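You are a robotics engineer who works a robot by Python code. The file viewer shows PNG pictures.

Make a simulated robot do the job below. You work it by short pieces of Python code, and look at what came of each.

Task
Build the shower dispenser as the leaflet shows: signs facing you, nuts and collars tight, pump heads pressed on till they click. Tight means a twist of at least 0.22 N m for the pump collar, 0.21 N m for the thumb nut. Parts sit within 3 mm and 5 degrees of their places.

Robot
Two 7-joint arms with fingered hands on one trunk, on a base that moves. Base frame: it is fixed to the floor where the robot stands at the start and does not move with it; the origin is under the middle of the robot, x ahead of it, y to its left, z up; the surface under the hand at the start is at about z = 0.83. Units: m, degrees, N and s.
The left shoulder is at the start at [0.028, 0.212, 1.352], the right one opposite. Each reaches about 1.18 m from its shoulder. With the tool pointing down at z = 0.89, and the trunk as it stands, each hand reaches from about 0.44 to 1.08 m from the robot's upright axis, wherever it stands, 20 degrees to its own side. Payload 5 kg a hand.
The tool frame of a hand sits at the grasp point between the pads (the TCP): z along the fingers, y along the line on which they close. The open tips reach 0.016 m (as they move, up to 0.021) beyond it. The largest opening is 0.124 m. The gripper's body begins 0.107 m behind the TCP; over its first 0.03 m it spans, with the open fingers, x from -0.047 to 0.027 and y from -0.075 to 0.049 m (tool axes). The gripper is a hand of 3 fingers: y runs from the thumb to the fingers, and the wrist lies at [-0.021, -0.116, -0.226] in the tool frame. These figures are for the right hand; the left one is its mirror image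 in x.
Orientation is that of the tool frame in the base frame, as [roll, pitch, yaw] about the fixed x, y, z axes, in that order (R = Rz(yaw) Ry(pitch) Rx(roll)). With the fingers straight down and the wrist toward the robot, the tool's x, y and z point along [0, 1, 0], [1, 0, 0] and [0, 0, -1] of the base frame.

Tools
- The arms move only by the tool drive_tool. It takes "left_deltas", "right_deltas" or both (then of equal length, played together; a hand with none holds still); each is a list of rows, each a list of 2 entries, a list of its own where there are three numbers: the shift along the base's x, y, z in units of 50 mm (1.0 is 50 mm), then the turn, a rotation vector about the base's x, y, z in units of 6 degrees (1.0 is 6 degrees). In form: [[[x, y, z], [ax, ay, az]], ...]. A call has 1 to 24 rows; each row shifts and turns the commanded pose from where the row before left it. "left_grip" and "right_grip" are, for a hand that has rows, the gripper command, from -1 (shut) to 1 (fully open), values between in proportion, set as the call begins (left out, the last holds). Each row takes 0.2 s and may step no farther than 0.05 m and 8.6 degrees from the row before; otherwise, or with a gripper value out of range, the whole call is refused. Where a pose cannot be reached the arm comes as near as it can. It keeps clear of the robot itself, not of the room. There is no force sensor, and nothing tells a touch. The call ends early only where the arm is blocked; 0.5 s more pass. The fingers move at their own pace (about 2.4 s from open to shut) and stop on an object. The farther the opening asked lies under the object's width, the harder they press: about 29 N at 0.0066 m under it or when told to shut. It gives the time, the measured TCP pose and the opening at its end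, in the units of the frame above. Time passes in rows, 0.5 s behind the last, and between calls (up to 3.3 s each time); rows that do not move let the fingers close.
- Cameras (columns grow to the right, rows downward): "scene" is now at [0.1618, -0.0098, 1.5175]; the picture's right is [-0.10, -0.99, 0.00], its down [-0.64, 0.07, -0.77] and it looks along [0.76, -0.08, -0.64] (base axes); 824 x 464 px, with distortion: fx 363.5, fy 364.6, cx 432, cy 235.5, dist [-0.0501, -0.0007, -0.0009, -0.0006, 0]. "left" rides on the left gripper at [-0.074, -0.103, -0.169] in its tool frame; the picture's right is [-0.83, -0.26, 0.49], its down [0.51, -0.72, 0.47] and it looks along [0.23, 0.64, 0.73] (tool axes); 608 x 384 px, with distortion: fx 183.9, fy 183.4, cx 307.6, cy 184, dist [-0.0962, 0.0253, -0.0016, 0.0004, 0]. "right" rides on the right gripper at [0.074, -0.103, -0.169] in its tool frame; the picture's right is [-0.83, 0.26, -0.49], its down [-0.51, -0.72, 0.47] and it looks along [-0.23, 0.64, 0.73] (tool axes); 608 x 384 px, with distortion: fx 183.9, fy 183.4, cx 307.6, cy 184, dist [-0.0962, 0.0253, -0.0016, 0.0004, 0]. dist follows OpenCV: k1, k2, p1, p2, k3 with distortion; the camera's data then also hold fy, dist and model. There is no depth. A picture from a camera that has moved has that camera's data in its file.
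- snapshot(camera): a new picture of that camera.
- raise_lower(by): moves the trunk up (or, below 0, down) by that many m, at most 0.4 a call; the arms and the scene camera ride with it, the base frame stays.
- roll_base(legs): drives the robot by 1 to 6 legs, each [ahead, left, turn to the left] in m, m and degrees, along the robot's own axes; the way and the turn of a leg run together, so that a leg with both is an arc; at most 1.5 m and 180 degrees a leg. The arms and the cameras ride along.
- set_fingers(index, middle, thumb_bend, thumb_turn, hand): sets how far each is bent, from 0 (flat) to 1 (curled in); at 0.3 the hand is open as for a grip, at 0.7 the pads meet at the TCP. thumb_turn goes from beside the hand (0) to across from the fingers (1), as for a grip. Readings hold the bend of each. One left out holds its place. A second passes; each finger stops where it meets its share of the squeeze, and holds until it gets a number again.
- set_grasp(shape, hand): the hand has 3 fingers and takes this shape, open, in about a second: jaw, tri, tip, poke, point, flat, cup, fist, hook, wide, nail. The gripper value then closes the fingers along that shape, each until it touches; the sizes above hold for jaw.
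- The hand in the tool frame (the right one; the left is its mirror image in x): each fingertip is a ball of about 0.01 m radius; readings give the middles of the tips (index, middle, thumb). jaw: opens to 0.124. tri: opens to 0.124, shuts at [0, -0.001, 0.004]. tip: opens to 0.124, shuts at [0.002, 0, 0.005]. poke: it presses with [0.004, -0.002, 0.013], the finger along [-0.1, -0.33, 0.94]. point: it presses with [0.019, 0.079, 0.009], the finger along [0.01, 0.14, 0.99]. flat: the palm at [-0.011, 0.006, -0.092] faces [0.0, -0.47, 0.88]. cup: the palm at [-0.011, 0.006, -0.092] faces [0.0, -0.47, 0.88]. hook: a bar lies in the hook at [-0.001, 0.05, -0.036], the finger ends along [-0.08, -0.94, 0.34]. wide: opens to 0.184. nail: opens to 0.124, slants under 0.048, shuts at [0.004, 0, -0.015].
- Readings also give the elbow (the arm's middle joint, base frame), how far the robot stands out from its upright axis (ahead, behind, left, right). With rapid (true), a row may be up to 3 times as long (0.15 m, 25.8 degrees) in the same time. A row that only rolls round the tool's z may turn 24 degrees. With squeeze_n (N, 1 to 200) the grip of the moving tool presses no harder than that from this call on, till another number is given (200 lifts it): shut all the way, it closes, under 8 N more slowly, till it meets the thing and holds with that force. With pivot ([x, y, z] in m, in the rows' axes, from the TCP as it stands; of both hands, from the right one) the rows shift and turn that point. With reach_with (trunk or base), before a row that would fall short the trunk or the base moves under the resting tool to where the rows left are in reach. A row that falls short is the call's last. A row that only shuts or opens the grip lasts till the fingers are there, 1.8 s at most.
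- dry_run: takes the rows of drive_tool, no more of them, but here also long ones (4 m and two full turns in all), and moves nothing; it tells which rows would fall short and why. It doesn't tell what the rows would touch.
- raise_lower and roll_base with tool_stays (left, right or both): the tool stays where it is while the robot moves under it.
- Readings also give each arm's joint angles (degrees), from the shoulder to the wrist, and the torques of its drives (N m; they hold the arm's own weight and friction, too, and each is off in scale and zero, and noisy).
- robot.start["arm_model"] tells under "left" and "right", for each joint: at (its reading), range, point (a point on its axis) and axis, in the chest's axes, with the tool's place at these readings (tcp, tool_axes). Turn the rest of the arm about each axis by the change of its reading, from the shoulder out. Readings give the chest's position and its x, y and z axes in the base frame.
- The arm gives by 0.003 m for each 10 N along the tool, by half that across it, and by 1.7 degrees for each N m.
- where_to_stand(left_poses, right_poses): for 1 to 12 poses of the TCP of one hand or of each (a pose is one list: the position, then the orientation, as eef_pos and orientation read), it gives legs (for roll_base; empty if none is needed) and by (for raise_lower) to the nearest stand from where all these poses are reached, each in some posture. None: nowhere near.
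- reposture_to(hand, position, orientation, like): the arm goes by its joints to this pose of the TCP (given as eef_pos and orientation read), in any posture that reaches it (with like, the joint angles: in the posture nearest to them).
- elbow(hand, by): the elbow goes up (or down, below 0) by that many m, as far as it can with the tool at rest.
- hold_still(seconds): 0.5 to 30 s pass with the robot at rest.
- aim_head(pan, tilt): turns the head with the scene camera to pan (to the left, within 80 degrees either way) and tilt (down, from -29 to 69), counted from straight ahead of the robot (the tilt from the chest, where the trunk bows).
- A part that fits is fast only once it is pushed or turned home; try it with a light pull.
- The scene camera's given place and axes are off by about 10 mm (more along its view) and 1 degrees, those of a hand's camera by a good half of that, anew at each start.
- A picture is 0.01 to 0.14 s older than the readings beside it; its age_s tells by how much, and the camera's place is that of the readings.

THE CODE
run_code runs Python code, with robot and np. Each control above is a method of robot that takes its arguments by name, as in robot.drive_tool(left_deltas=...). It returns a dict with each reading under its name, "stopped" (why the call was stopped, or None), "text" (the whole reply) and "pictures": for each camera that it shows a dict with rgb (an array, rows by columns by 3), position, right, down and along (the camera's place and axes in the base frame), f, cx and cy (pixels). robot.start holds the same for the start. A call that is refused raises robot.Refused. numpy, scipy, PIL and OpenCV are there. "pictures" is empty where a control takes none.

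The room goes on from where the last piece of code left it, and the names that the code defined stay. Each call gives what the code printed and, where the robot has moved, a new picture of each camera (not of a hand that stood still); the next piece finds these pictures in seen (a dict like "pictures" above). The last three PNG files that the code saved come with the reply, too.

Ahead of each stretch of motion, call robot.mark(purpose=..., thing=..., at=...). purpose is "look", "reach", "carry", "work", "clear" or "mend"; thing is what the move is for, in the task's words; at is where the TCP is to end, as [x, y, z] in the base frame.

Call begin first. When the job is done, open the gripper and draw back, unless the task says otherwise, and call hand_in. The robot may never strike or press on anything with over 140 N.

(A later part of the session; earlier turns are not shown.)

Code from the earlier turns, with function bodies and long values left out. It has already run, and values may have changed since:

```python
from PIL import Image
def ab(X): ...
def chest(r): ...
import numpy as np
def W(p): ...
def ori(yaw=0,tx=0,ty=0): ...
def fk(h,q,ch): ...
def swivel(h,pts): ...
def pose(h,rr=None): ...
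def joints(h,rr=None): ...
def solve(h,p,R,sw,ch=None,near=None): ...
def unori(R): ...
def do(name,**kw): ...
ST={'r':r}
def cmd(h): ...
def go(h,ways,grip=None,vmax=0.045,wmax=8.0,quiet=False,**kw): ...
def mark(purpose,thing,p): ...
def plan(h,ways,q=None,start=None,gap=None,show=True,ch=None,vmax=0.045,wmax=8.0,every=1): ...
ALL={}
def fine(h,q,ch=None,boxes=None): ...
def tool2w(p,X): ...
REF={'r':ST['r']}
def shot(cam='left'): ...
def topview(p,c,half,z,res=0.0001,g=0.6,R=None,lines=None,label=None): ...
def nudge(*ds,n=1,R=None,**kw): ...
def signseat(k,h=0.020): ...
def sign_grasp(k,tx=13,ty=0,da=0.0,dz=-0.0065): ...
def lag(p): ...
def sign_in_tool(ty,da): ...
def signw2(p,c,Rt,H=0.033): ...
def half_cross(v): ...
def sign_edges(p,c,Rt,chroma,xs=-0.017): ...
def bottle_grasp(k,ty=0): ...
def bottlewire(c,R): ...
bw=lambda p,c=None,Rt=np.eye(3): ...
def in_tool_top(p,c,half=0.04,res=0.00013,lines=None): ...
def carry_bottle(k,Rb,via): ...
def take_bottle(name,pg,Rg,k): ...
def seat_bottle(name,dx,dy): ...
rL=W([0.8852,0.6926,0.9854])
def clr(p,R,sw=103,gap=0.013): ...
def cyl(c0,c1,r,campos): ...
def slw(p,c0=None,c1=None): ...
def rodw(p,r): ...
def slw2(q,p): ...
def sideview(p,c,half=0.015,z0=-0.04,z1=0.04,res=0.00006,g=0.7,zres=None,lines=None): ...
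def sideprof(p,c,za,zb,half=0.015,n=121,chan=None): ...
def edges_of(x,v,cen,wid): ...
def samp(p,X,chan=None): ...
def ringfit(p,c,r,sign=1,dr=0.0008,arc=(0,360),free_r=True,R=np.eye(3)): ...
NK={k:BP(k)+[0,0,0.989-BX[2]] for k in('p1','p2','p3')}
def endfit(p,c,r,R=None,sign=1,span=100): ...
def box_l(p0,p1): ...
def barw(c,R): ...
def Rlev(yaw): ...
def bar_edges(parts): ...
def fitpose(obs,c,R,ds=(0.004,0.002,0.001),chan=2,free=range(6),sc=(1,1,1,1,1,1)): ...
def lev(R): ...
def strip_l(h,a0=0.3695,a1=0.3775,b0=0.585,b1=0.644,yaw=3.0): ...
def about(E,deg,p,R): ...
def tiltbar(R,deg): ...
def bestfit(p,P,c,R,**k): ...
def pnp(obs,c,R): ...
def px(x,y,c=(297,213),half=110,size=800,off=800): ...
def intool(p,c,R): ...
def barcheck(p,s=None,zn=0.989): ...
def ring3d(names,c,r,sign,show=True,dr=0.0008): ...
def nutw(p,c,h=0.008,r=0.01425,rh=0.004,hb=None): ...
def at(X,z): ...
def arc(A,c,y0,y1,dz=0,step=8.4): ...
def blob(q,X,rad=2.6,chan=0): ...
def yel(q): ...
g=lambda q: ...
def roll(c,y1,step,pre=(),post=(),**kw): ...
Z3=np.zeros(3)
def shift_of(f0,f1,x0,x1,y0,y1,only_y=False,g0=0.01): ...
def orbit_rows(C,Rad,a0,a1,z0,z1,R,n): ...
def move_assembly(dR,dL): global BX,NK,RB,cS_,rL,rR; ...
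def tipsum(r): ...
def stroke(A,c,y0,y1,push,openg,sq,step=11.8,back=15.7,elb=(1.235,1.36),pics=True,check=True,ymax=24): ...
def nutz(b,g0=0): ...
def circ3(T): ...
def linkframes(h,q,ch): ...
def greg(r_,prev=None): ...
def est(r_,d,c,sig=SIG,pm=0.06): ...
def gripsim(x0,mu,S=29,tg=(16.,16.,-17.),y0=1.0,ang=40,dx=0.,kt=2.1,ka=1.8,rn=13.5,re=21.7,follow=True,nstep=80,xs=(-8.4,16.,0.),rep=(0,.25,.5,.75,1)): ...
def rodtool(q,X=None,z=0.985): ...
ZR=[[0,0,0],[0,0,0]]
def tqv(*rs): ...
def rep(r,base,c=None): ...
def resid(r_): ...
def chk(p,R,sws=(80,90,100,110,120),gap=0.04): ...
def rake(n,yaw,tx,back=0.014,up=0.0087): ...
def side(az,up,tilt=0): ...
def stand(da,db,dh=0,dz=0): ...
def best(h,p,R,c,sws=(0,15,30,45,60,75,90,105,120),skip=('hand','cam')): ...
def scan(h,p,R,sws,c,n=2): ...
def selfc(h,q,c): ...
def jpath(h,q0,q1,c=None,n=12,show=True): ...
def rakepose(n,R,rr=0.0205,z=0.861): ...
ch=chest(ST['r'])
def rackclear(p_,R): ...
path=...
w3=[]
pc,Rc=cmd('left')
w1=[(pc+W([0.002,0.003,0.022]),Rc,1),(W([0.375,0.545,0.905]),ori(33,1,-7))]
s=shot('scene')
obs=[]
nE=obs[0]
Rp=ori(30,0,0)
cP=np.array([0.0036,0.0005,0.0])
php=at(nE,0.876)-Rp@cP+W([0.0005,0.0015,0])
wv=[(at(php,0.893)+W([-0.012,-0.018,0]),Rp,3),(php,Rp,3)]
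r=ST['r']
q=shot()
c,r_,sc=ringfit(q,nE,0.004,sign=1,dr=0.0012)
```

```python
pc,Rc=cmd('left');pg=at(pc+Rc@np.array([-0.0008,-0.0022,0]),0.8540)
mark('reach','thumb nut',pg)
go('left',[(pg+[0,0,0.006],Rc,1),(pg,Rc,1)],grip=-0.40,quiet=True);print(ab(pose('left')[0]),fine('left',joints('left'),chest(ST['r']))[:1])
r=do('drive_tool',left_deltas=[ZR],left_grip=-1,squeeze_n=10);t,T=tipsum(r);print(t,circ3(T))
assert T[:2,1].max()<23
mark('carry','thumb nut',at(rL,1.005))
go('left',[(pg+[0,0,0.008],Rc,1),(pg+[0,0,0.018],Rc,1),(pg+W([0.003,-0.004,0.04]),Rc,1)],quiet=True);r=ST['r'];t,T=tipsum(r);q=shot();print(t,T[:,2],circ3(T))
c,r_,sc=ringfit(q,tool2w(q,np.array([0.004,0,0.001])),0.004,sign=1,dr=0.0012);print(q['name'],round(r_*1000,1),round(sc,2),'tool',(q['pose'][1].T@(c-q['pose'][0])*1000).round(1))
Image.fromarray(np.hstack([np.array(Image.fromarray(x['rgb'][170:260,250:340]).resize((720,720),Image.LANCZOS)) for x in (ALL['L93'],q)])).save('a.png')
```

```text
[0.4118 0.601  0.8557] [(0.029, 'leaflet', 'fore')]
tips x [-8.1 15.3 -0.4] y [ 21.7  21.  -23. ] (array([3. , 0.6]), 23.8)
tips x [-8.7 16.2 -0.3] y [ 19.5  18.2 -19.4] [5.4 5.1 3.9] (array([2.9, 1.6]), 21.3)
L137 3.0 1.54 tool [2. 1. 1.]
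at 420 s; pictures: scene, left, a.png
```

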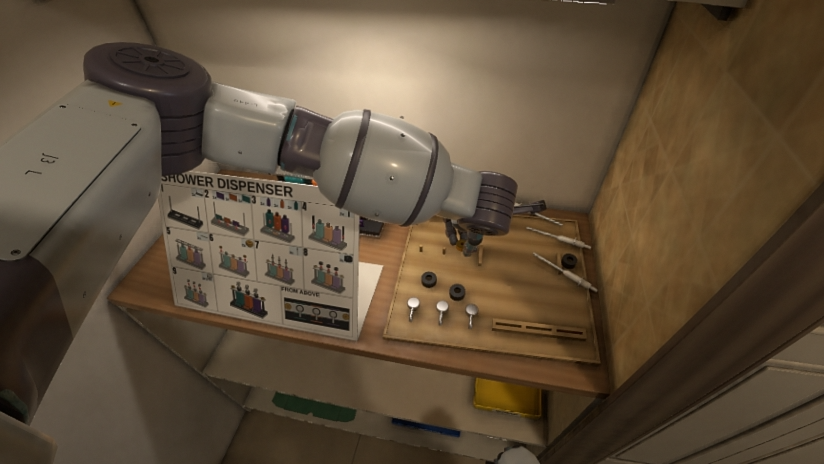

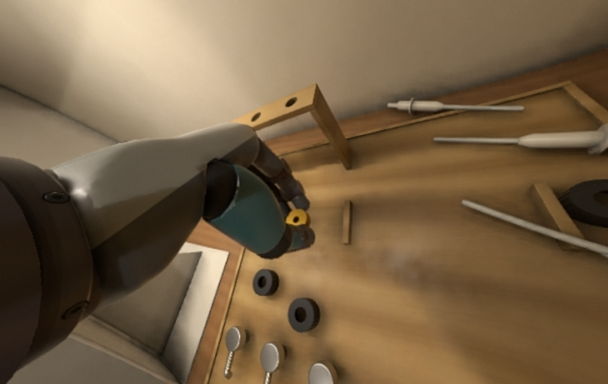

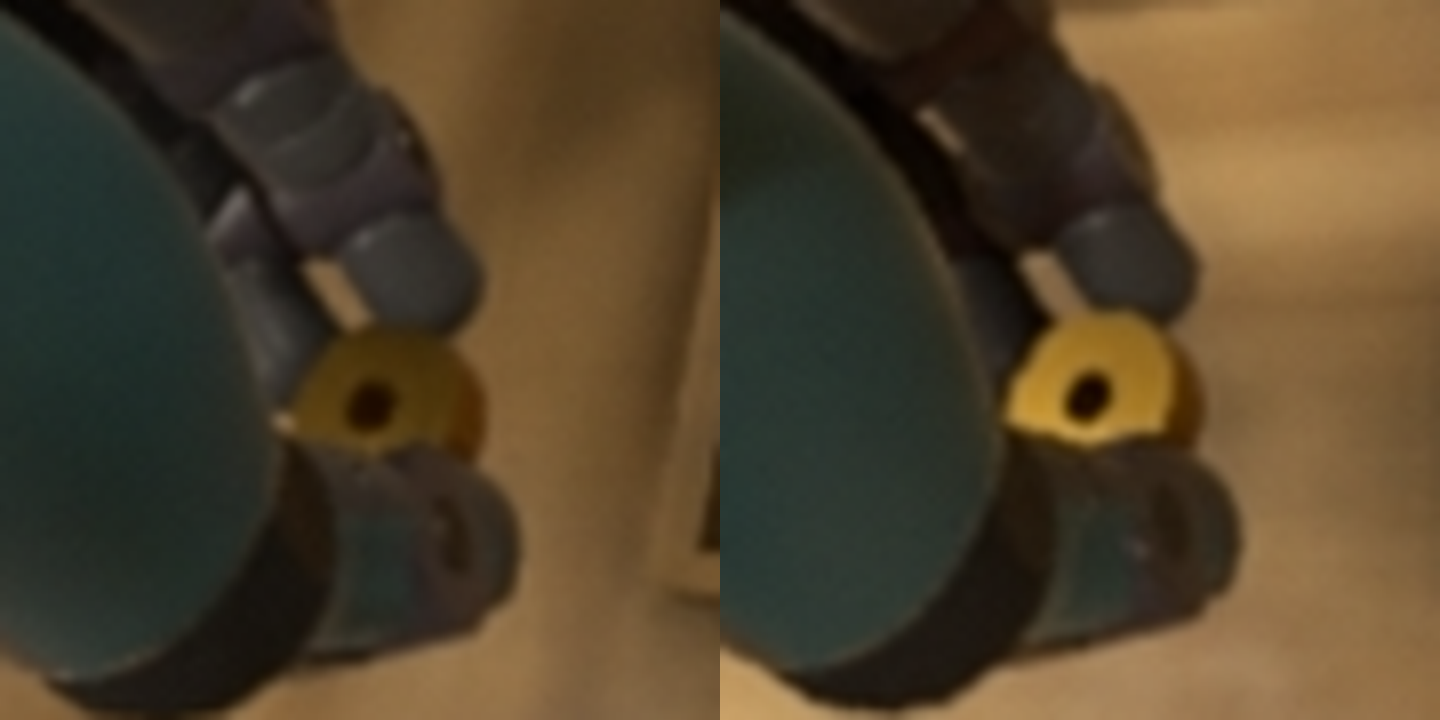

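```python
cB=np.array([0.0024,0.0012,0.0015]);Rh=ori(50,0,0);phv=at(rL+W([0.0005,0.0025,0]),1.014)-Rh@np.array([*cB[:2],0])
wv=[(W([0.44,0.585,0.985]),ori(30,0,0)),(W([0.52,0.61,1.035]),ori(31,0,0)),(W([0.62,0.65,1.04]),ori(35,0,0)),(W([0.84,0.69,1.035]),ori(47,0,0)),(phv,Rh,3)]
qe=plan('left',wv,gap=0.02,every=3)
for yaw in (55,0,-45):
    print(yaw,[(sw,round(solve('left',at(rL,0.99),ori(yaw,0,0),sw)[1]),fine('left',solve('left',at(rL,0.99),ori(yaw,0,0),sw)[0],ch)[0]) for sw in (65,80,95,110)])
```

```text
0 [0.423 0.593 0.924] elb [0.77 0.36 1.33] sw 106 lim j3 33 (0.069, 'leaflet', 'fore') self 0.29
3 [0.467 0.593 1.002] elb [0.82 0.34 1.38] sw 106 lim j6 32 (0.082, 'upshelf', 'fore') self 0.30
6 [0.553 0.623 1.037] elb [0.87 0.3  1.4 ] sw 106 lim j3 35 (0.061, 'upshelf', 'wrist') self 0.32
9 [0.664 0.658 1.039] elb [0.92 0.26 1.39] sw 106 lim j3 34 (0.039, 'upshelf', 'wrist') self 0.33
12 [0.796 0.682 1.036] elb [0.95 0.22 1.39] sw 106 lim j3 33 (0.036, 'upshelf', 'wrist') self 0.34
15 [0.869 0.693 1.021] elb [0.96 0.21 1.38] sw 107 lim j3 32 (0.042, 'upshelf', 'fore') self 0.34
16 [0.883 0.695 1.014] elb [0.96 0.21 1.37] sw 107 lim j3 32 (0.044, 'upshelf', 'fore') self 0.35
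rows 17 worst (0.036, 'upshelf', 'wrist') joint margin 31 q end [ 111.   54. -115.   85.   57.  -67.   90.]
55 [(65, 26, (0.034, 'leaflet', 'fore')), (80, 32, (0.056, 'leaflet', 'fore')), (95, 39, (0.067, 'back', 'hand')), (110, 29, (0.051, 'upshelf', 'fore'))]
0 [(65, 53, (0.05, 'leaflet', 'fore')), (80, 61, (0.067, 'back', 'hand')), (95, 56, (0.067, 'back', 'hand')), (110, 28, (0.067, 'back', 'hand'))]
-45 [(65, 45, (0.041, 'leaflet', 'fore')), (80, 54, (0.055, 'back', 'hand')), (95, 46, (0.055, 'back', 'hand')), (110, 32, (0.054, 'upshelf', 'fore'))]
at 420 s; pictures: none, as the robot has not moved
```

```python
go('left',wv,quiet=True);r=ST['r'];q=shot();s=shot('scene');t,T=tipsum(r);print(t,circ3(T),(ab(pose('left')[0]-cmd('left')[0])*1000).round(1),r['left_elbow'])
c,r_,sc=ringfit(q,tool2w(q,cB),0.004,sign=1,dr=0.0012);print(q['name'],round(r_*1000,1),round(sc,2),'tool',(q['pose'][1].T@(c-q['pose'][0])*1000).round(1),ab(c).round(4))
for k in ('p1','p2','p3'):
    n1,r1,s1=ringfit(q,NK[k],0.0088,sign=1);n2,r2,s2=ringfit(s,NK[k],0.0088,sign=1);print(k,(ab(n1-NK[k])*1000).round(1),round(r1*1000,1),round(s1,2),'scene',(ab(n2-NK[k])*1000).round(1),round(s2,2))
Image.fromarray(np.hstack([sideview(x,rL,half=0.035,z0=-0.04,z1=0.055,res=0.000125,zres=0.000125) for x in (q,s)])).save('a.png')
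```

```text
tips x [-8.7 14.7 -0.3] y [ 19.5  18.  -19.4] (array([1.9, 1.4]), 20.9) [ 3.6 -2.8 -1.5] [0.9185, 0.3628, 1.3757]
L138 3.3 0.91 tool [2.7 1.3 1.5] [0.8896 0.6913 1.0106]
p1 [1.1 0.6 0. ] 9.3 0.59 scene [0.7 1.9 0. ] 0.49
p2 [1.8 0.3 0. ] 9.0 0.99 scene [1.8 1.  0. ] 0.42
p3 [ 1.3 -0.   0. ] 8.9 0.79 scene [1.8 0.8 0. ] 0.51
at 424 s; pictures: scene, left, a.png
```

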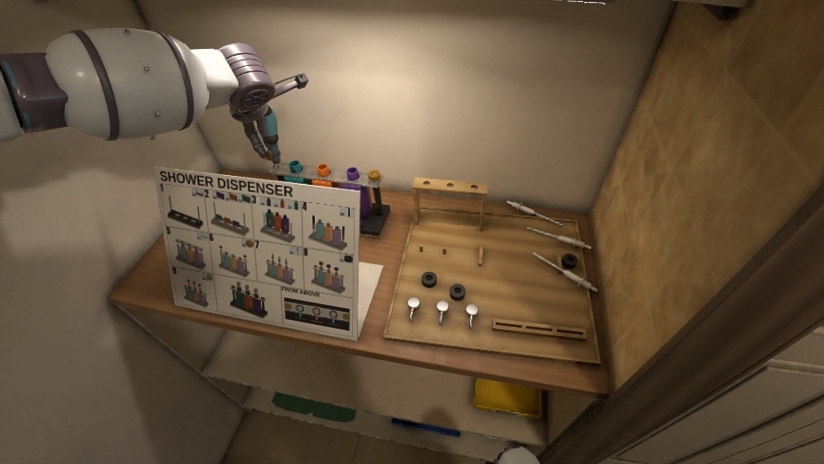

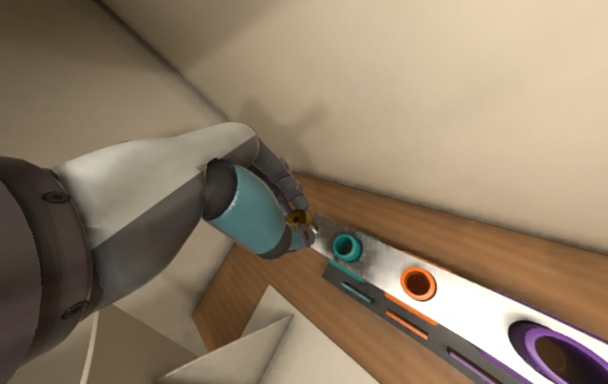

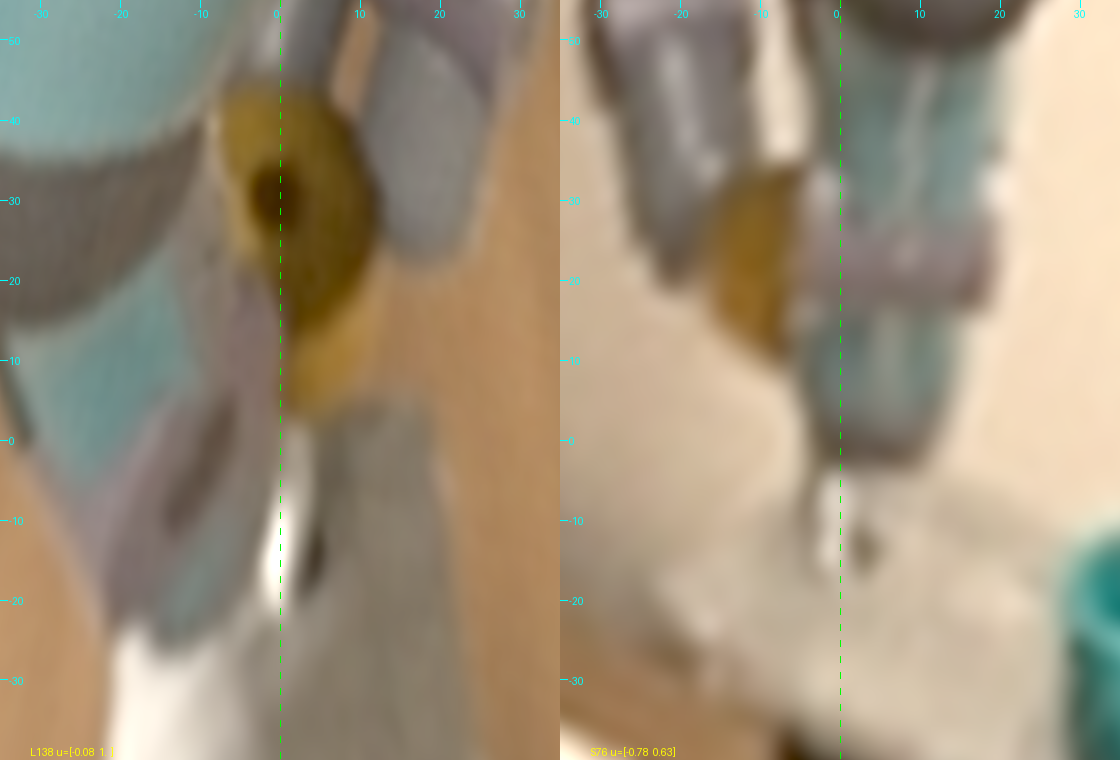

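```python
REF['r']=ST['r'];r0_=ST['r'];mark('carry','thumb nut',at(rL,0.9905))
nudge((-2.9,-0.6,-7,1),(0,0,-10,3));r=ST['r'];print(est(r,resid(r)-resid(r0_),[0.0025,0.001,0.004]),tipsum(r)[0],ab(pose('left')[0]),ab(cmd('left')[0]))
q=shot();Image.fromarray(q['rgb'][170:260,250:340]).resize((720,720),Image.LANCZOS).save('a.png')
```

```text
t 425.0 off cmd mm [-2.   0.3  2.9] F [ 0.1 -1.5 -6.8] gap 0.0186 tq [-0.86, -0.33, -0.75, 0.28]
F tool [ 1.1 -0.9  6.9] Mz cw -0.09 +-0.08 chi 0.4 tips x [-8.7 15.3 -1.5] y [ 19.5  17.8 -19.8] [0.8785 0.6954 0.9999] [0.8805 0.6957 0.997 ]
at 425 s; pictures: scene, left, a.png
```

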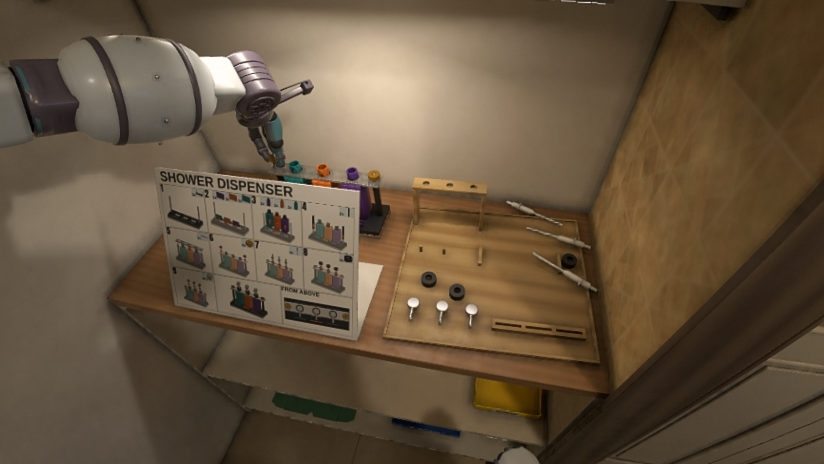

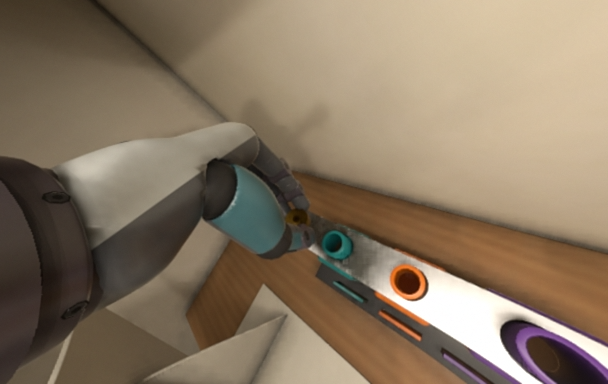

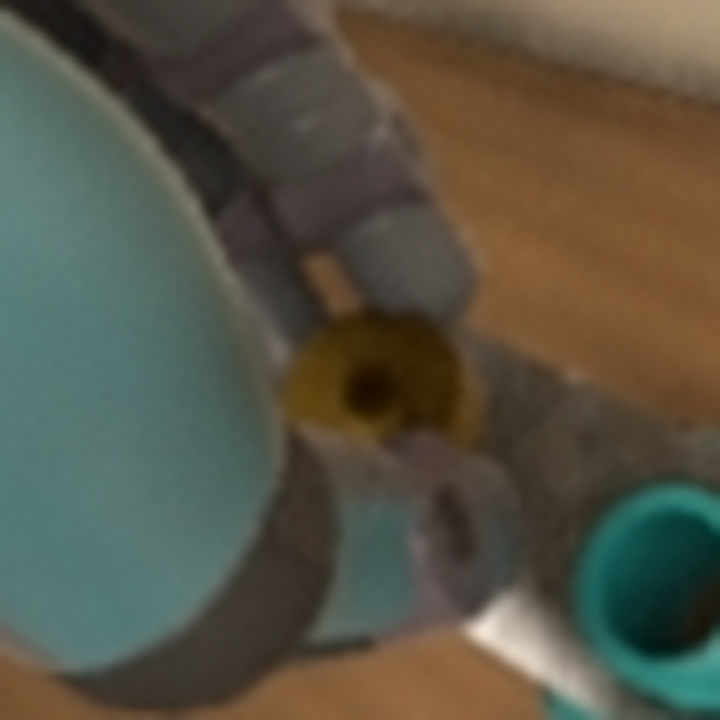

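```python
def reg(q,ks=('p2','p3'),show=True):
    D=[]
    for k in ks:
        n1,r1,s1=ringfit(q,NK[k],0.0088,sign=1);D.append(n1-NK[k])
        if show: print('  ',k,(ab(n1-NK[k])*1000).round(1),round(r1*1000,1),round(s1,2))
    return np.mean(D,0)
c,r_,sc=ringfit(q,tool2w(q,cB),0.004,sign=1,dr=0.0012);print(q['name'],round(r_*1000,1),round(sc,2),'tool',(q['pose'][1].T@(c-q['pose'][0])*1000).round(1),ab(c).round(4))
d=reg(q);print('rod minus nut',(ab(rL+d-c)*1000).round(1))
s=shot('scene');Image.fromarray(np.hstack([sideview(x,rL,half=0.035,z0=-0.04,z1=0.055,res=0.000125,zres=0.000125) for x in (q,s)])).save('a.png')
```

```text
L139 3.8 0.78 tool [1.9 2.1 1.5] [0.8839 0.6961 0.9992]
   p2 [2.3 1.2 0. ] 9.1 1.05
   p3 [2.  1.2 0. ] 9.0 0.81
rod minus nut [  3.6  -3.3 -13.8]
at 425 s; pictures: a.png
```

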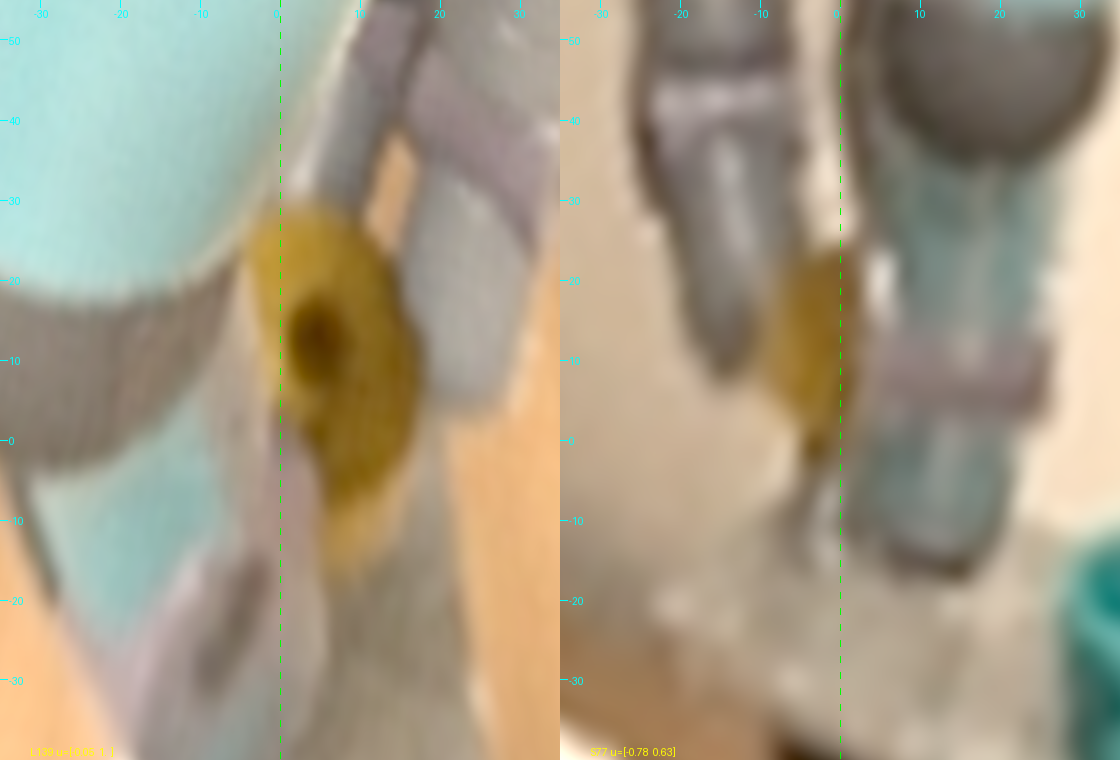

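```python
nudge((0,0,3.2,1),(2.6,3.0,0,2),(0,0,-5.2,2));r=ST['r'];print(est(r,resid(r)-resid(r0_),[0.0025,0.001,0.004]),tipsum(r)[0],ab(pose('left')[0]),ab(cmd('left')[0]))
q=shot();c,r_,sc=ringfit(q,tool2w(q,cB),0.004,sign=1,dr=0.0012);print(q['name'],round(r_*1000,1),round(sc,2),'tool',(q['pose'][1].T@(c-q['pose'][0])*1000).round(1),ab(c).round(4))
d=reg(q);print('rod minus nut',(ab(rL+d-c)*1000).round(1))
s=shot('scene');Image.fromarray(np.hstack([sideview(x,rL,half=0.035,z0=-0.04,z1=0.055,res=0.000125,zres=0.000125) for x in (q,s)])).save('a.png')
```

```text
t 426.5 off cmd mm [-0.4  0.5  2.5] F [ 0.3 -0.9 -1.6] gap 0.0181 tq [-1.88, -0.91, -0.57, 0.31]
F tool [ 0.8 -0.3  1.4] Mz cw -0.04 +-0.08 chi 3.8 tips x [-8.7 15.3 -1.5] y [ 19.5  17.8 -19.8] [0.8828 0.6922 0.9975] [0.8832 0.6928 0.995 ]
L140 3.5 1.05 tool [2.1 1.8 1.5] [0.8875 0.691  0.9947]
   p2 [2.5 0.  0. ] 9.1 1.06
   p3 [ 2.2 -0.1  0. ] 9.0 0.87
rod minus nut [ 0.3  0.6 -9.3]
at 427 s; pictures: scene, left, a.png
```

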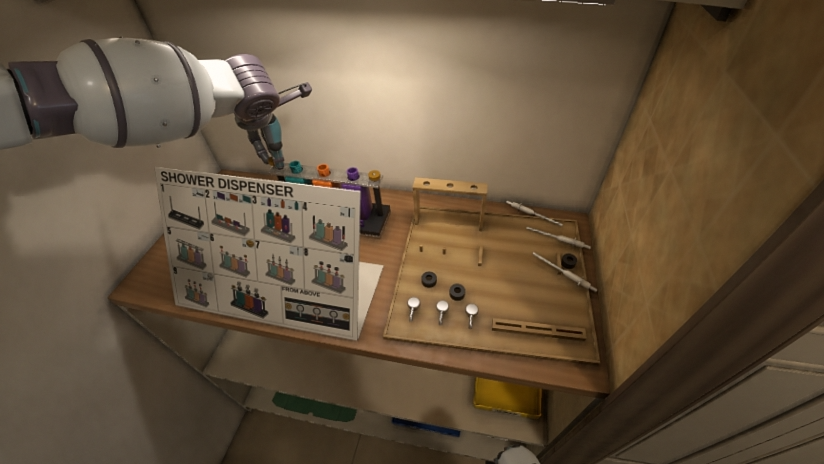

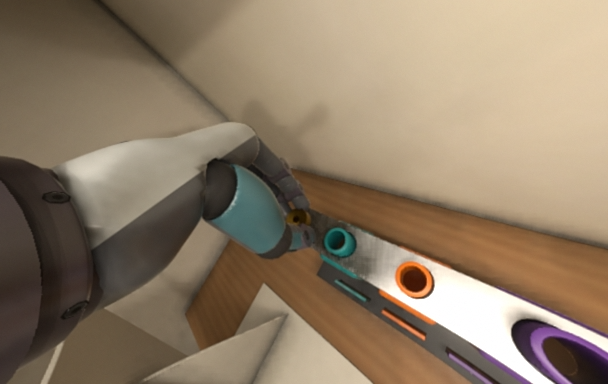

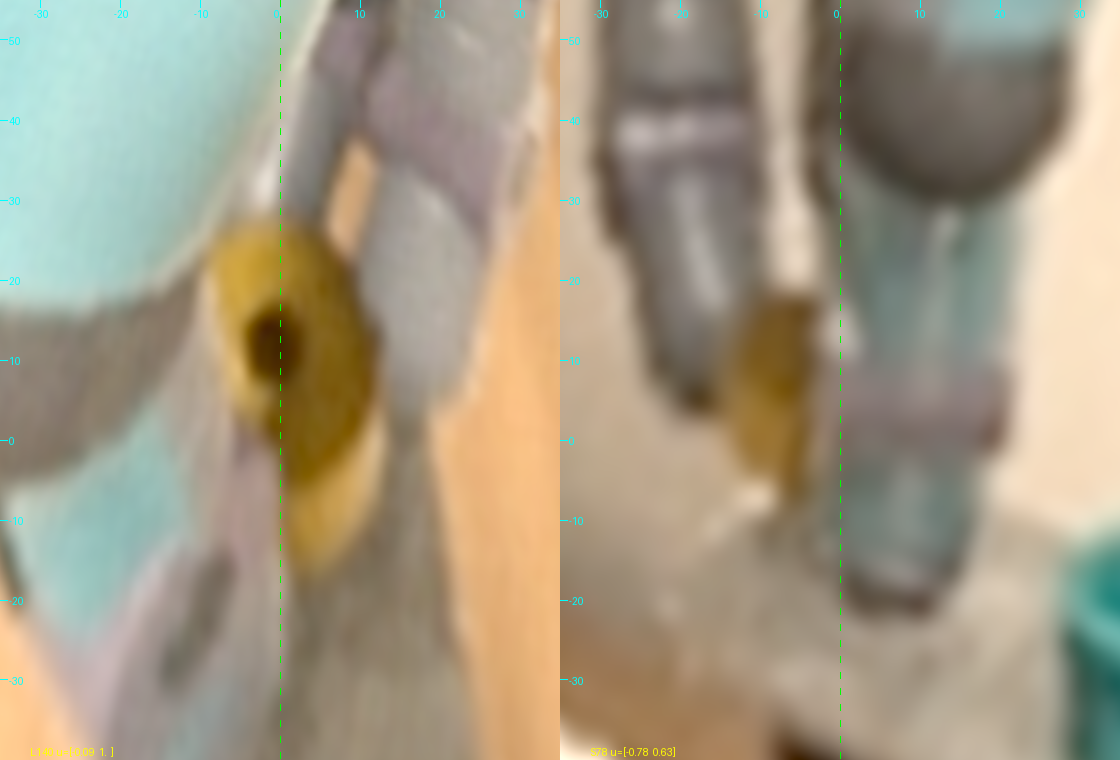

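```python
nudge((0,0,-7.5,2));r=ST['r'];print(est(r,resid(r)-resid(r0_),[0.0025,0.001,0.004]),tipsum(r)[0],ab(pose('left')[0]),ab(cmd('left')[0]))
q=shot();c,r_,sc=ringfit(q,tool2w(q,cB),0.004,sign=1,dr=0.0012);print(q['name'],round(r_*1000,1),round(sc,2),'tool',(q['pose'][1].T@(c-q['pose'][0])*1000).round(1),ab(c).round(4))
Image.fromarray(q['rgb'][170:260,250:340]).resize((720,720),Image.LANCZOS).save('a.png')
```

```text
t 427.3 off cmd mm [1.6 0.2 2.4] F [-1.8 -1.9 -3.8] gap 0.0193 tq [0.43, -0.36, -0.41, 0.32]
F tool [ 0.3 -2.6  3.8] Mz cw -0.06 +-0.08 chi 3.1 tips x [-9.1 15.6  0.1] y [ 19.1  18.2 -20.9] [0.8848 0.6926 0.9899] [0.8832 0.6928 0.9875]
L141 3.4 1.09 tool [3.1 2.6 1.5] [0.8889 0.6918 0.989 ]
at 427 s; pictures: scene, left, a.png
```

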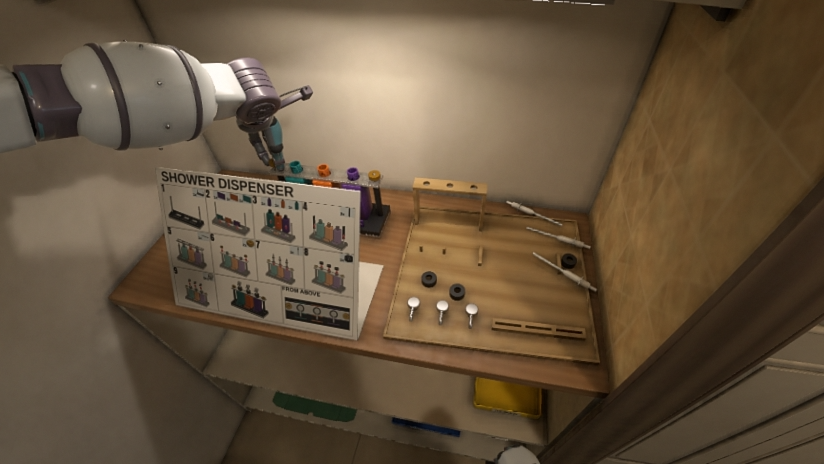

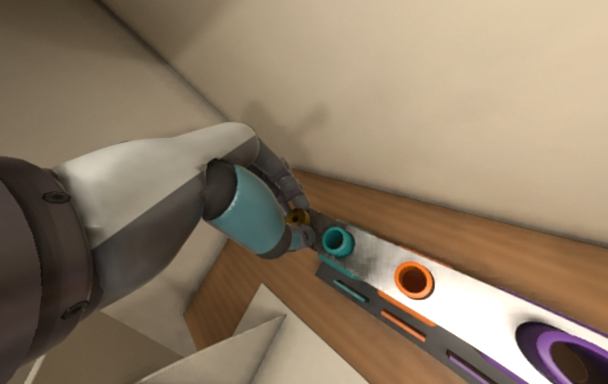

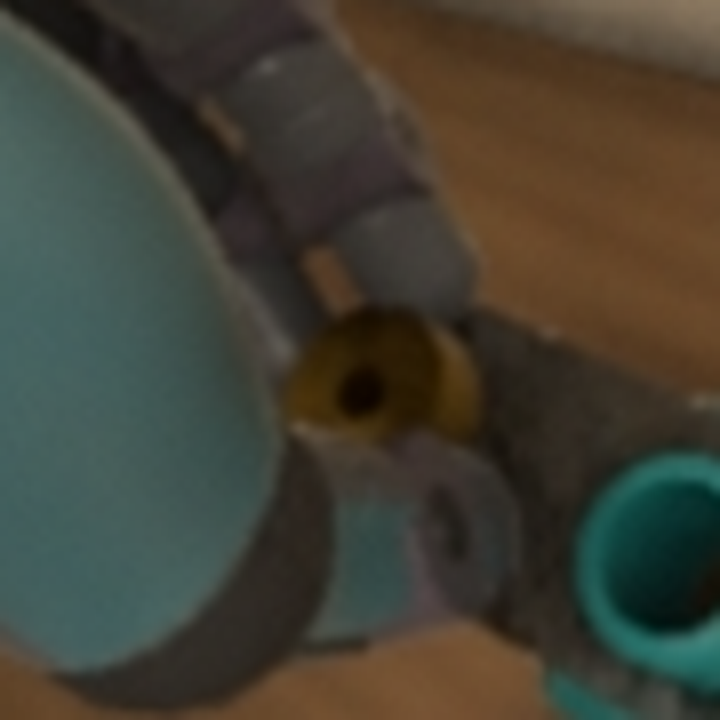

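```python
mark('work','thumb nut',at(rL,0.99))
pc,Rc=cmd('left');c1=np.array([0.0032,0.0009,0.0044]);d=Rc@np.array([0,0.001,0])+[0,0,-0.0008]
r=roll(c1,-42,11.6,pre=[d]);pc,Rc=cmd('left');AL=pc+Rc@c1
def rp(r,c=None,b=None):
    t,T=tipsum(r);cc=circ3(T);c=[*(cc[0]/1000),0.003] if c is None else c
    print('t %.1f'%r['clock'],'yaw %.0f'%unori(pose('left')[1])[0],t,cc,'z %.4f'%pose('left')[0][2],'off',(ab(pose('left')[0]-cmd('left')[0])*1000).round(1),'|',est(r,resid(r)-(0 if b is None else b),c),'elb %.2f'%r['left_elbow'][2]);return T
rp(r);ra=r
nudge((0,0,6.5,1));rp(ST['r'],b=resid(ra));q=shot();rodtool(q,rL,0.9885)
Image.fromarray(q['rgb'][170:260,250:340]).resize((720,720),Image.LANCZOS).save('a.png')
```

```text
t 429.5 yaw -42 tips x [-9.1 15.9 -0.8] y [ 19.1  18.2 -19.3] (array([2.8, 1.6]), 21.2) z 0.9903 off [0.1 0.1 3.6] | F tool [-0.4  4.1  3.8] Mz cw 0.17 +-0.08 chi 16.2 elb 1.31
  t 430.2 off cmd mm [-0.6  0.5 -1.5] F [-1.8  1.8 10.3] gap 0.0184 tq [-1.1, 1.28, 0.85, 0.3]
t 430.2 yaw -42 tips x [-8.  15.6 -0.8] y [ 19.1  17.5 -19.3] (array([2.6, 1.2]), 20.8) z 0.9917 off [-0.6 -0.5 -1.5] | F tool [-0.3 -0.5 -9.8] Mz cw 0.09 +-0.08 chi 1.7 elb 1.31
L142 rod [0.8852 0.6893 0.9885] 2.4 0.62 tool [2.  0.8 3.4]
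at 430 s; pictures: scene, left, a.png
```

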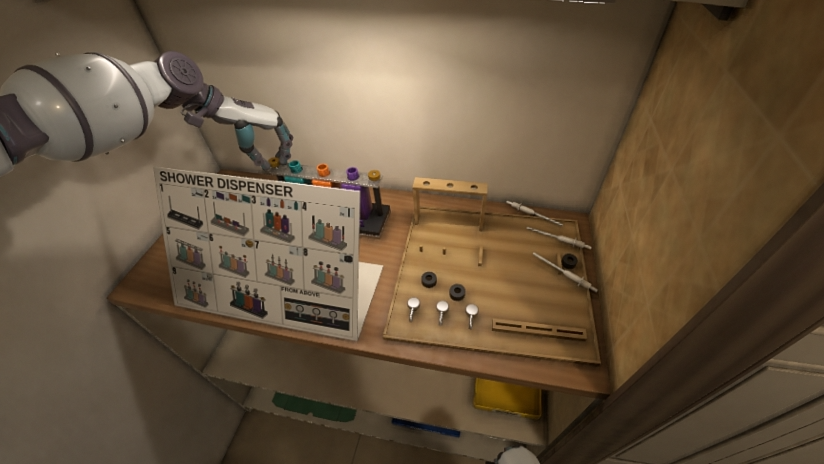

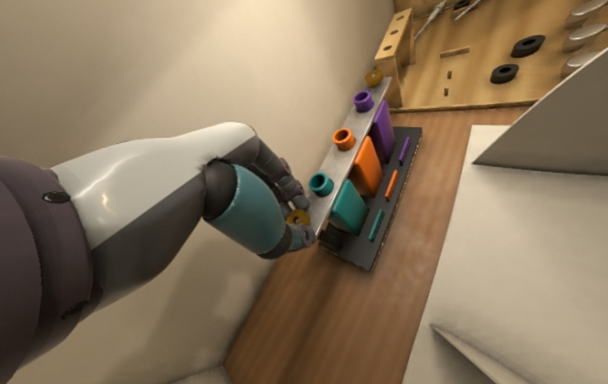

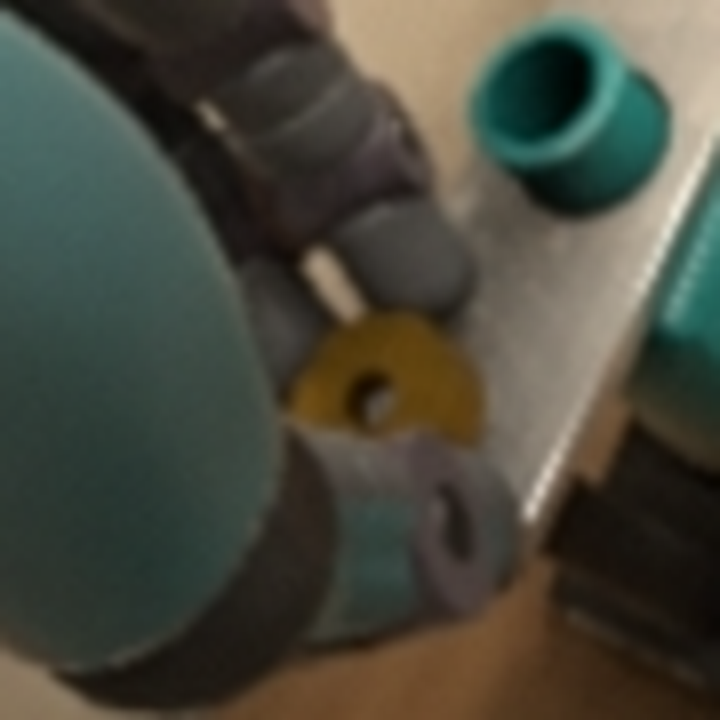

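```python
print(ab(AL).round(4),ab(rL).round(4))
def stroke2(A,c,y0,y1,openg,closeg,sq,elb=(1.21,1.37),step=13.5,back=16,b=None):
    pc,Rc=cmd('left');d=A-(pc+Rc@c)
    r=roll(c,y0,back,pre=[d],left_grip=openg);t,To=tipsum(r)
    ez=r['left_elbow'][2]
    if ez<elb[0]: r=do('elbow',hand='left',by=round(elb[1]-ez,3));print('   elbow',ez,'->',r['left_elbow'][2])
    assert To[:2,1].max()-To[:2,1].min()<3.5,t
    r=roll(c,y1,step,pre=[Z3],left_grip=closeg,squeeze_n=sq);T=rp(r,b=b)
    cl=fine('left',joints('left'),chest(r))[0];assert cl[0]>0.02,cl
    return T
cS=np.array([0.0,0.0013,0.0044]);AL=at(AL,0.9908-0.0044);NS=1
for k in range(3):
    T=stroke2(AL,cS,52,-42,-0.42,-0.85,13);NS+=1;AL=AL-[0,0,0.0001]
    if T[2,0]<-3.2 or abs(circ3(T)[0][0]-1)>3.5: break
q=shot();rodtool(q,rL,0.9875);s=shot('scene')
Image.fromarray(q['rgb'][170:260,250:340]).resize((720,720),Image.LANCZOS).save('a.png')
```

```text
[0.8867 0.6915 0.9823] [0.8854 0.6916 0.9854]
t 435.3 yaw -42 tips x [-8.1 15.5 -0.7] y [ 19.8  16.6 -19.6] (array([1.4, 1.2]), 20.9) z 0.9920 off [ 0.6 -0.1  1.2] | F tool [-3.8  2.2 -0.9] Mz cw 0.16 +-0.08 chi 33.1 elb 1.30
t 442.0 yaw -42 tips x [-9.1 15.4 -0.3] y [ 20.5  17.6 -20.1] (array([1.1, 1.4]), 21.6) z 0.9915 off [ 0.7 -0.6  0.8] | F tool [-2.4  5.   0.3] Mz cw 0.20 +-0.08 chi 67.7 elb 1.28
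t 448.6 yaw -42 tips x [-7.7 16.3 -0.7] y [ 19.7  17.7 -19.2] (array([2.9, 1.5]), 21.0) z 0.9914 off [-0.7 -2.1  0.8] | F tool [-0.9  6.5  0.1] Mz cw 0.19 +-0.08 chi 68.6 elb 1.27
L143 rod [0.8847 0.6905 0.9875] 2.2 0.67 tool [0.5 2.1 3. ]
at 449 s; pictures: scene, left, a.png
```

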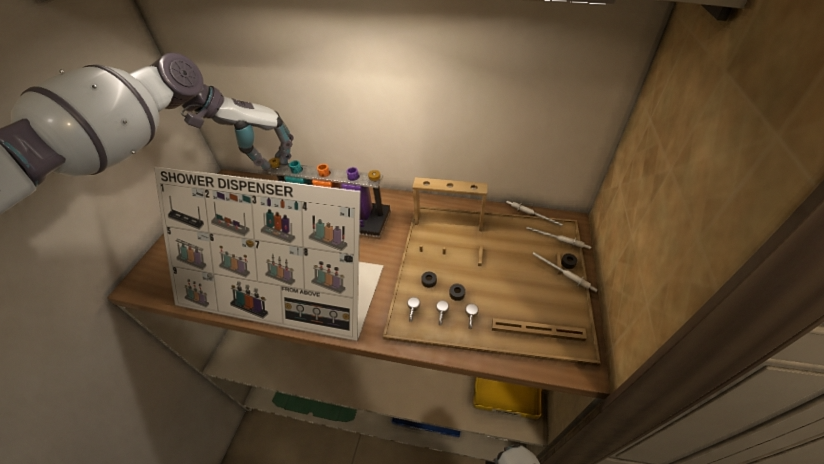

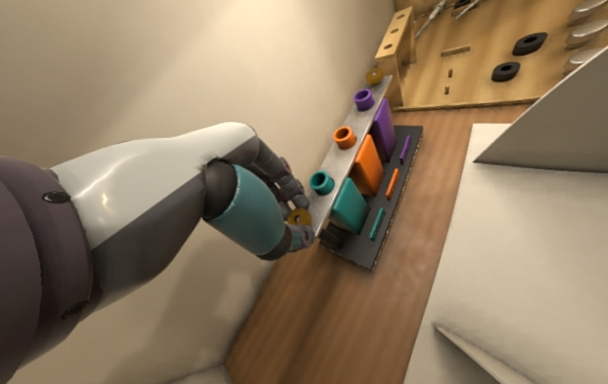

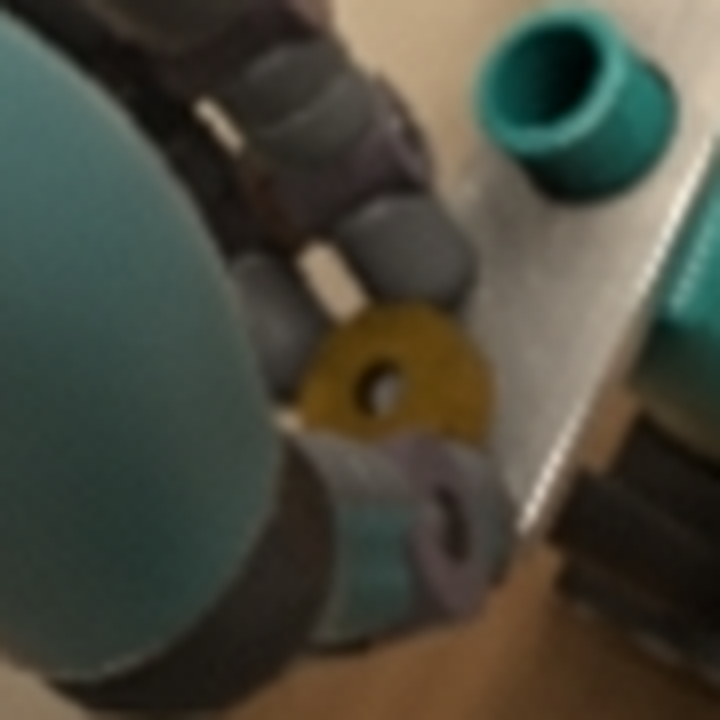

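```python
bL=resid(ST['r'])
for k in range(5):
    T=stroke2(AL,cS,52,-42,-0.42,-0.85,13,b=bL);NS+=1;AL=AL-[0,0,0.0002]
    if T[2,0]<-3.0 or abs(circ3(T)[0][0]-1)>3.5: break
q=shot();rodtool(q,rL,0.9865);s=shot('scene');print(NS,ab(AL))
Image.fromarray(q['rgb'][170:260,250:340]).resize((720,720),Image.LANCZOS).save('a.png')
```

```text
t 454.8 yaw -42 tips x [-9.7 14.9 -0.4] y [ 19.1  16.8 -20.7] (array([1. , 0.6]), 21.4) z 0.9908 off [-0.4 -0.7  0.3] | F tool [-2.4 -2.4 -0.5] Mz cw 0.12 +-0.08 chi 1.3 elb 1.26
t 460.6 yaw -42 tips x [-9.1 16.8 -0.1] y [ 18.8  17.6 -20.5] (array([3. , 0.9]), 21.6) z 0.9909 off [ 0.4 -1.3  0.6] | F tool [-0.5  1.9  1.9] Mz cw 0.08 +-0.08 chi 14.2 elb 1.24
t 466.4 yaw -42 tips x [-9.5 15.1  0.3] y [ 20.2  16.6 -19.8] (array([0.3, 1.4]), 21.2) z 0.9919 off [ 0.6 -1.2  1.8] | F tool [-2.9  1.5  4.6] Mz cw 0.13 +-0.08 chi 16.2 elb 1.23
   elbow 1.2007 -> 1.3694
t 474.6 yaw -42 tips x [-8.4 16.5  0.1] y [ 17.   17.  -21.4] (array([ 4. , -0.4]), 21.4) z 0.9910 off [-1.9 -2.4  1.1] | F tool [ 0.4 -2.3 -1.3] Mz cw -0.00 +-0.08 chi 32.3 elb 1.30
t 480.7 yaw -42 tips x [-8.2 16.4 -0.9] y [ 18.9  17.3 -20.2] (array([3. , 0.8]), 21.3) z 0.9911 off [-0.7 -0.8  1.4] | F tool [-0.4 -1.6  2.4] Mz cw 0.03 +-0.08 chi 14.3 elb 1.29
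L144 rod [0.8848 0.6917 0.9865] 2.8 0.7 tool [0.6 1.7 4.6]
9 [0.8867 0.6915 0.9851]
at 481 s; pictures: scene, left, a.png
```

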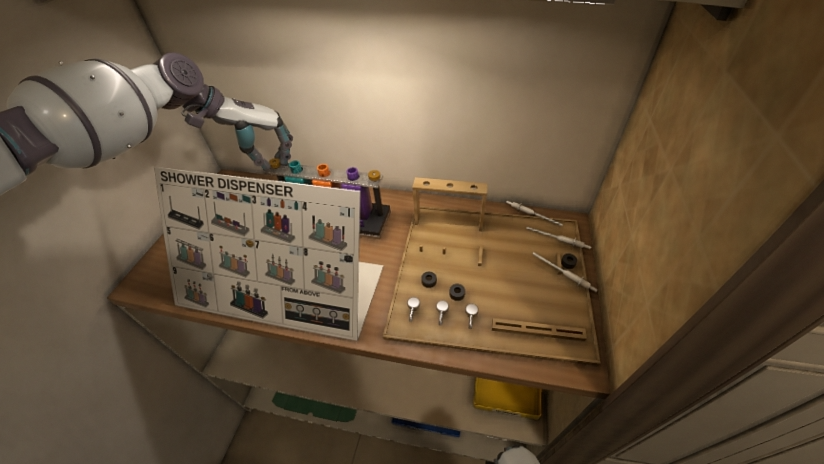

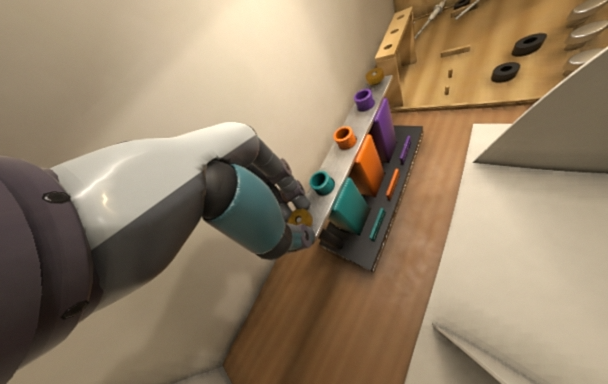

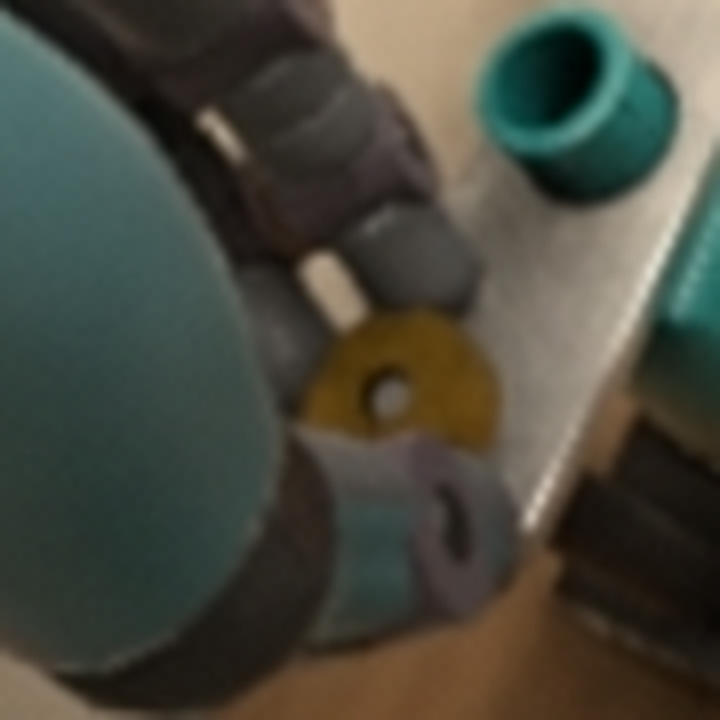

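```python
cH=np.array([-0.0016,0.0013,0.0044]);AL=at(AL,0.9888-0.0044)
def firm(A,c,ys,openg,elb=(1.21,1.37),xt=-3.4,x0=-0.5):
    pc,Rc=cmd('left');d=A-(pc+Rc@c)
    r=roll(c,ys[0],16,pre=[d],left_grip=openg);t,To=tipsum(r);ez=r['left_elbow'][2]
    if ez<elb[0]: r=do('elbow',hand='left',by=round(elb[1]-ez,3));print('   elbow',ez,'->',r['left_elbow'][2])
    assert To[:2,1].max()-To[:2,1].min()<3.5,t
    for i,y in enumerate(ys[1:]):
        r=roll(c,y,12,**(dict(pre=[Z3],left_grip=-0.85,squeeze_n=200) if i==0 else {}));T=rp(r)
        if T[2,0]<xt or abs(circ3(T)[0][0]-x0)>4: return T,True
    return T,False
for k in range(4):
    T,st=firm(AL,cH,(52,5,-42),-0.42);NS+=1
    if st: break
q=shot();rodtool(q,rL,0.9865);s=shot('scene');print(NS,st)
Image.fromarray(q['rgb'][170:260,250:340]).resize((720,720),Image.LANCZOS).save('a.png')
```

```text
t 485.2 yaw 5 tips x [-9.2 16.2 -0.2] y [ 20.3  14.9 -18.5] (array([0.2, 2. ]), 20.5) z 0.9901 off [-1.3 -0.9  1.3] | F tool [ 0.9  4.3 -0.7] Mz cw -0.04 +-0.08 chi 6.4 elb 1.30
t 486.5 yaw -42 tips x [-9.2 15.2 -0.9] y [ 20.3  15.4 -19.6] (array([-0.3,  1.3]), 20.9) z 0.9888 off [ 0.2 -1.3  0. ] | F tool [-1.5  7.9 -0.5] Mz cw 0.48 +-0.09 chi 47.9 elb 1.28
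t 491.9 yaw 6 tips x [-8.9 15.5  0.4] y [ 20.2  13.5 -19. ] (array([-0.9,  1.4]), 20.4) z 0.9879 off [-0.9 -1.5 -0.9] | F tool [-2.7 -0.2 -0.1] Mz cw -0.03 +-0.08 chi 3.4 elb 1.29
t 493.3 yaw -42 tips x [-10.3  15.5   1.2] y [ 18.9  13.5 -19.4] (array([-0.6,  0.9]), 20.4) z 0.9887 off [-0.3 -0.7 -0.1] | F tool [-3.   7.1 -1.1] Mz cw 0.25 +-0.09 chi 68.3 elb 1.27
t 498.6 yaw 5 tips x [-10.3  16.5  -0.3] y [ 19.1  14.4 -18.8] (array([0.5, 1.7]), 20.5) z 0.9900 off [-2.1 -0.1  1.2] | F tool [-0.5  3.7  1.4] Mz cw 0.03 +-0.08 chi 10.1 elb 1.27
t 500.0 yaw -41 tips x [-9.  16.5 -1.2] y [ 19.9  14.4 -19.1] (array([0.4, 1.5]), 20.7) z 0.9901 off [-0.2 -0.2  1.3] | F tool [-1.1  9.4  3. ] Mz cw 0.30 +-0.08 chi 57.3 elb 1.26
t 505.2 yaw 5 tips x [-8.6 15.1 -0.5] y [ 18.8  14.1 -19.3] (array([0.1, 0.7]), 20.1) z 0.9891 off [-0.9 -0.6  0.3] | F tool [-2.2  1.1  2. ] Mz cw -0.00 +-0.08 chi 45.8 elb 1.26
t 506.6 yaw -42 tips x [-8.6 15.1 -0.5] y [ 18.8  14.1 -19.3] (array([0.1, 0.7]), 20.1) z 0.9881 off [-0.8 -1.1 -0.7] | F tool [-0.5  8.1  2.4] Mz cw 0.26 +-0.08 chi 98.7 elb 1.24
L145 rod [0.8847 0.6889 0.9865] 3.0 0.59 tool [-2.1  0.8  2.3]
13 False
at 507 s; pictures: scene, a.png
```

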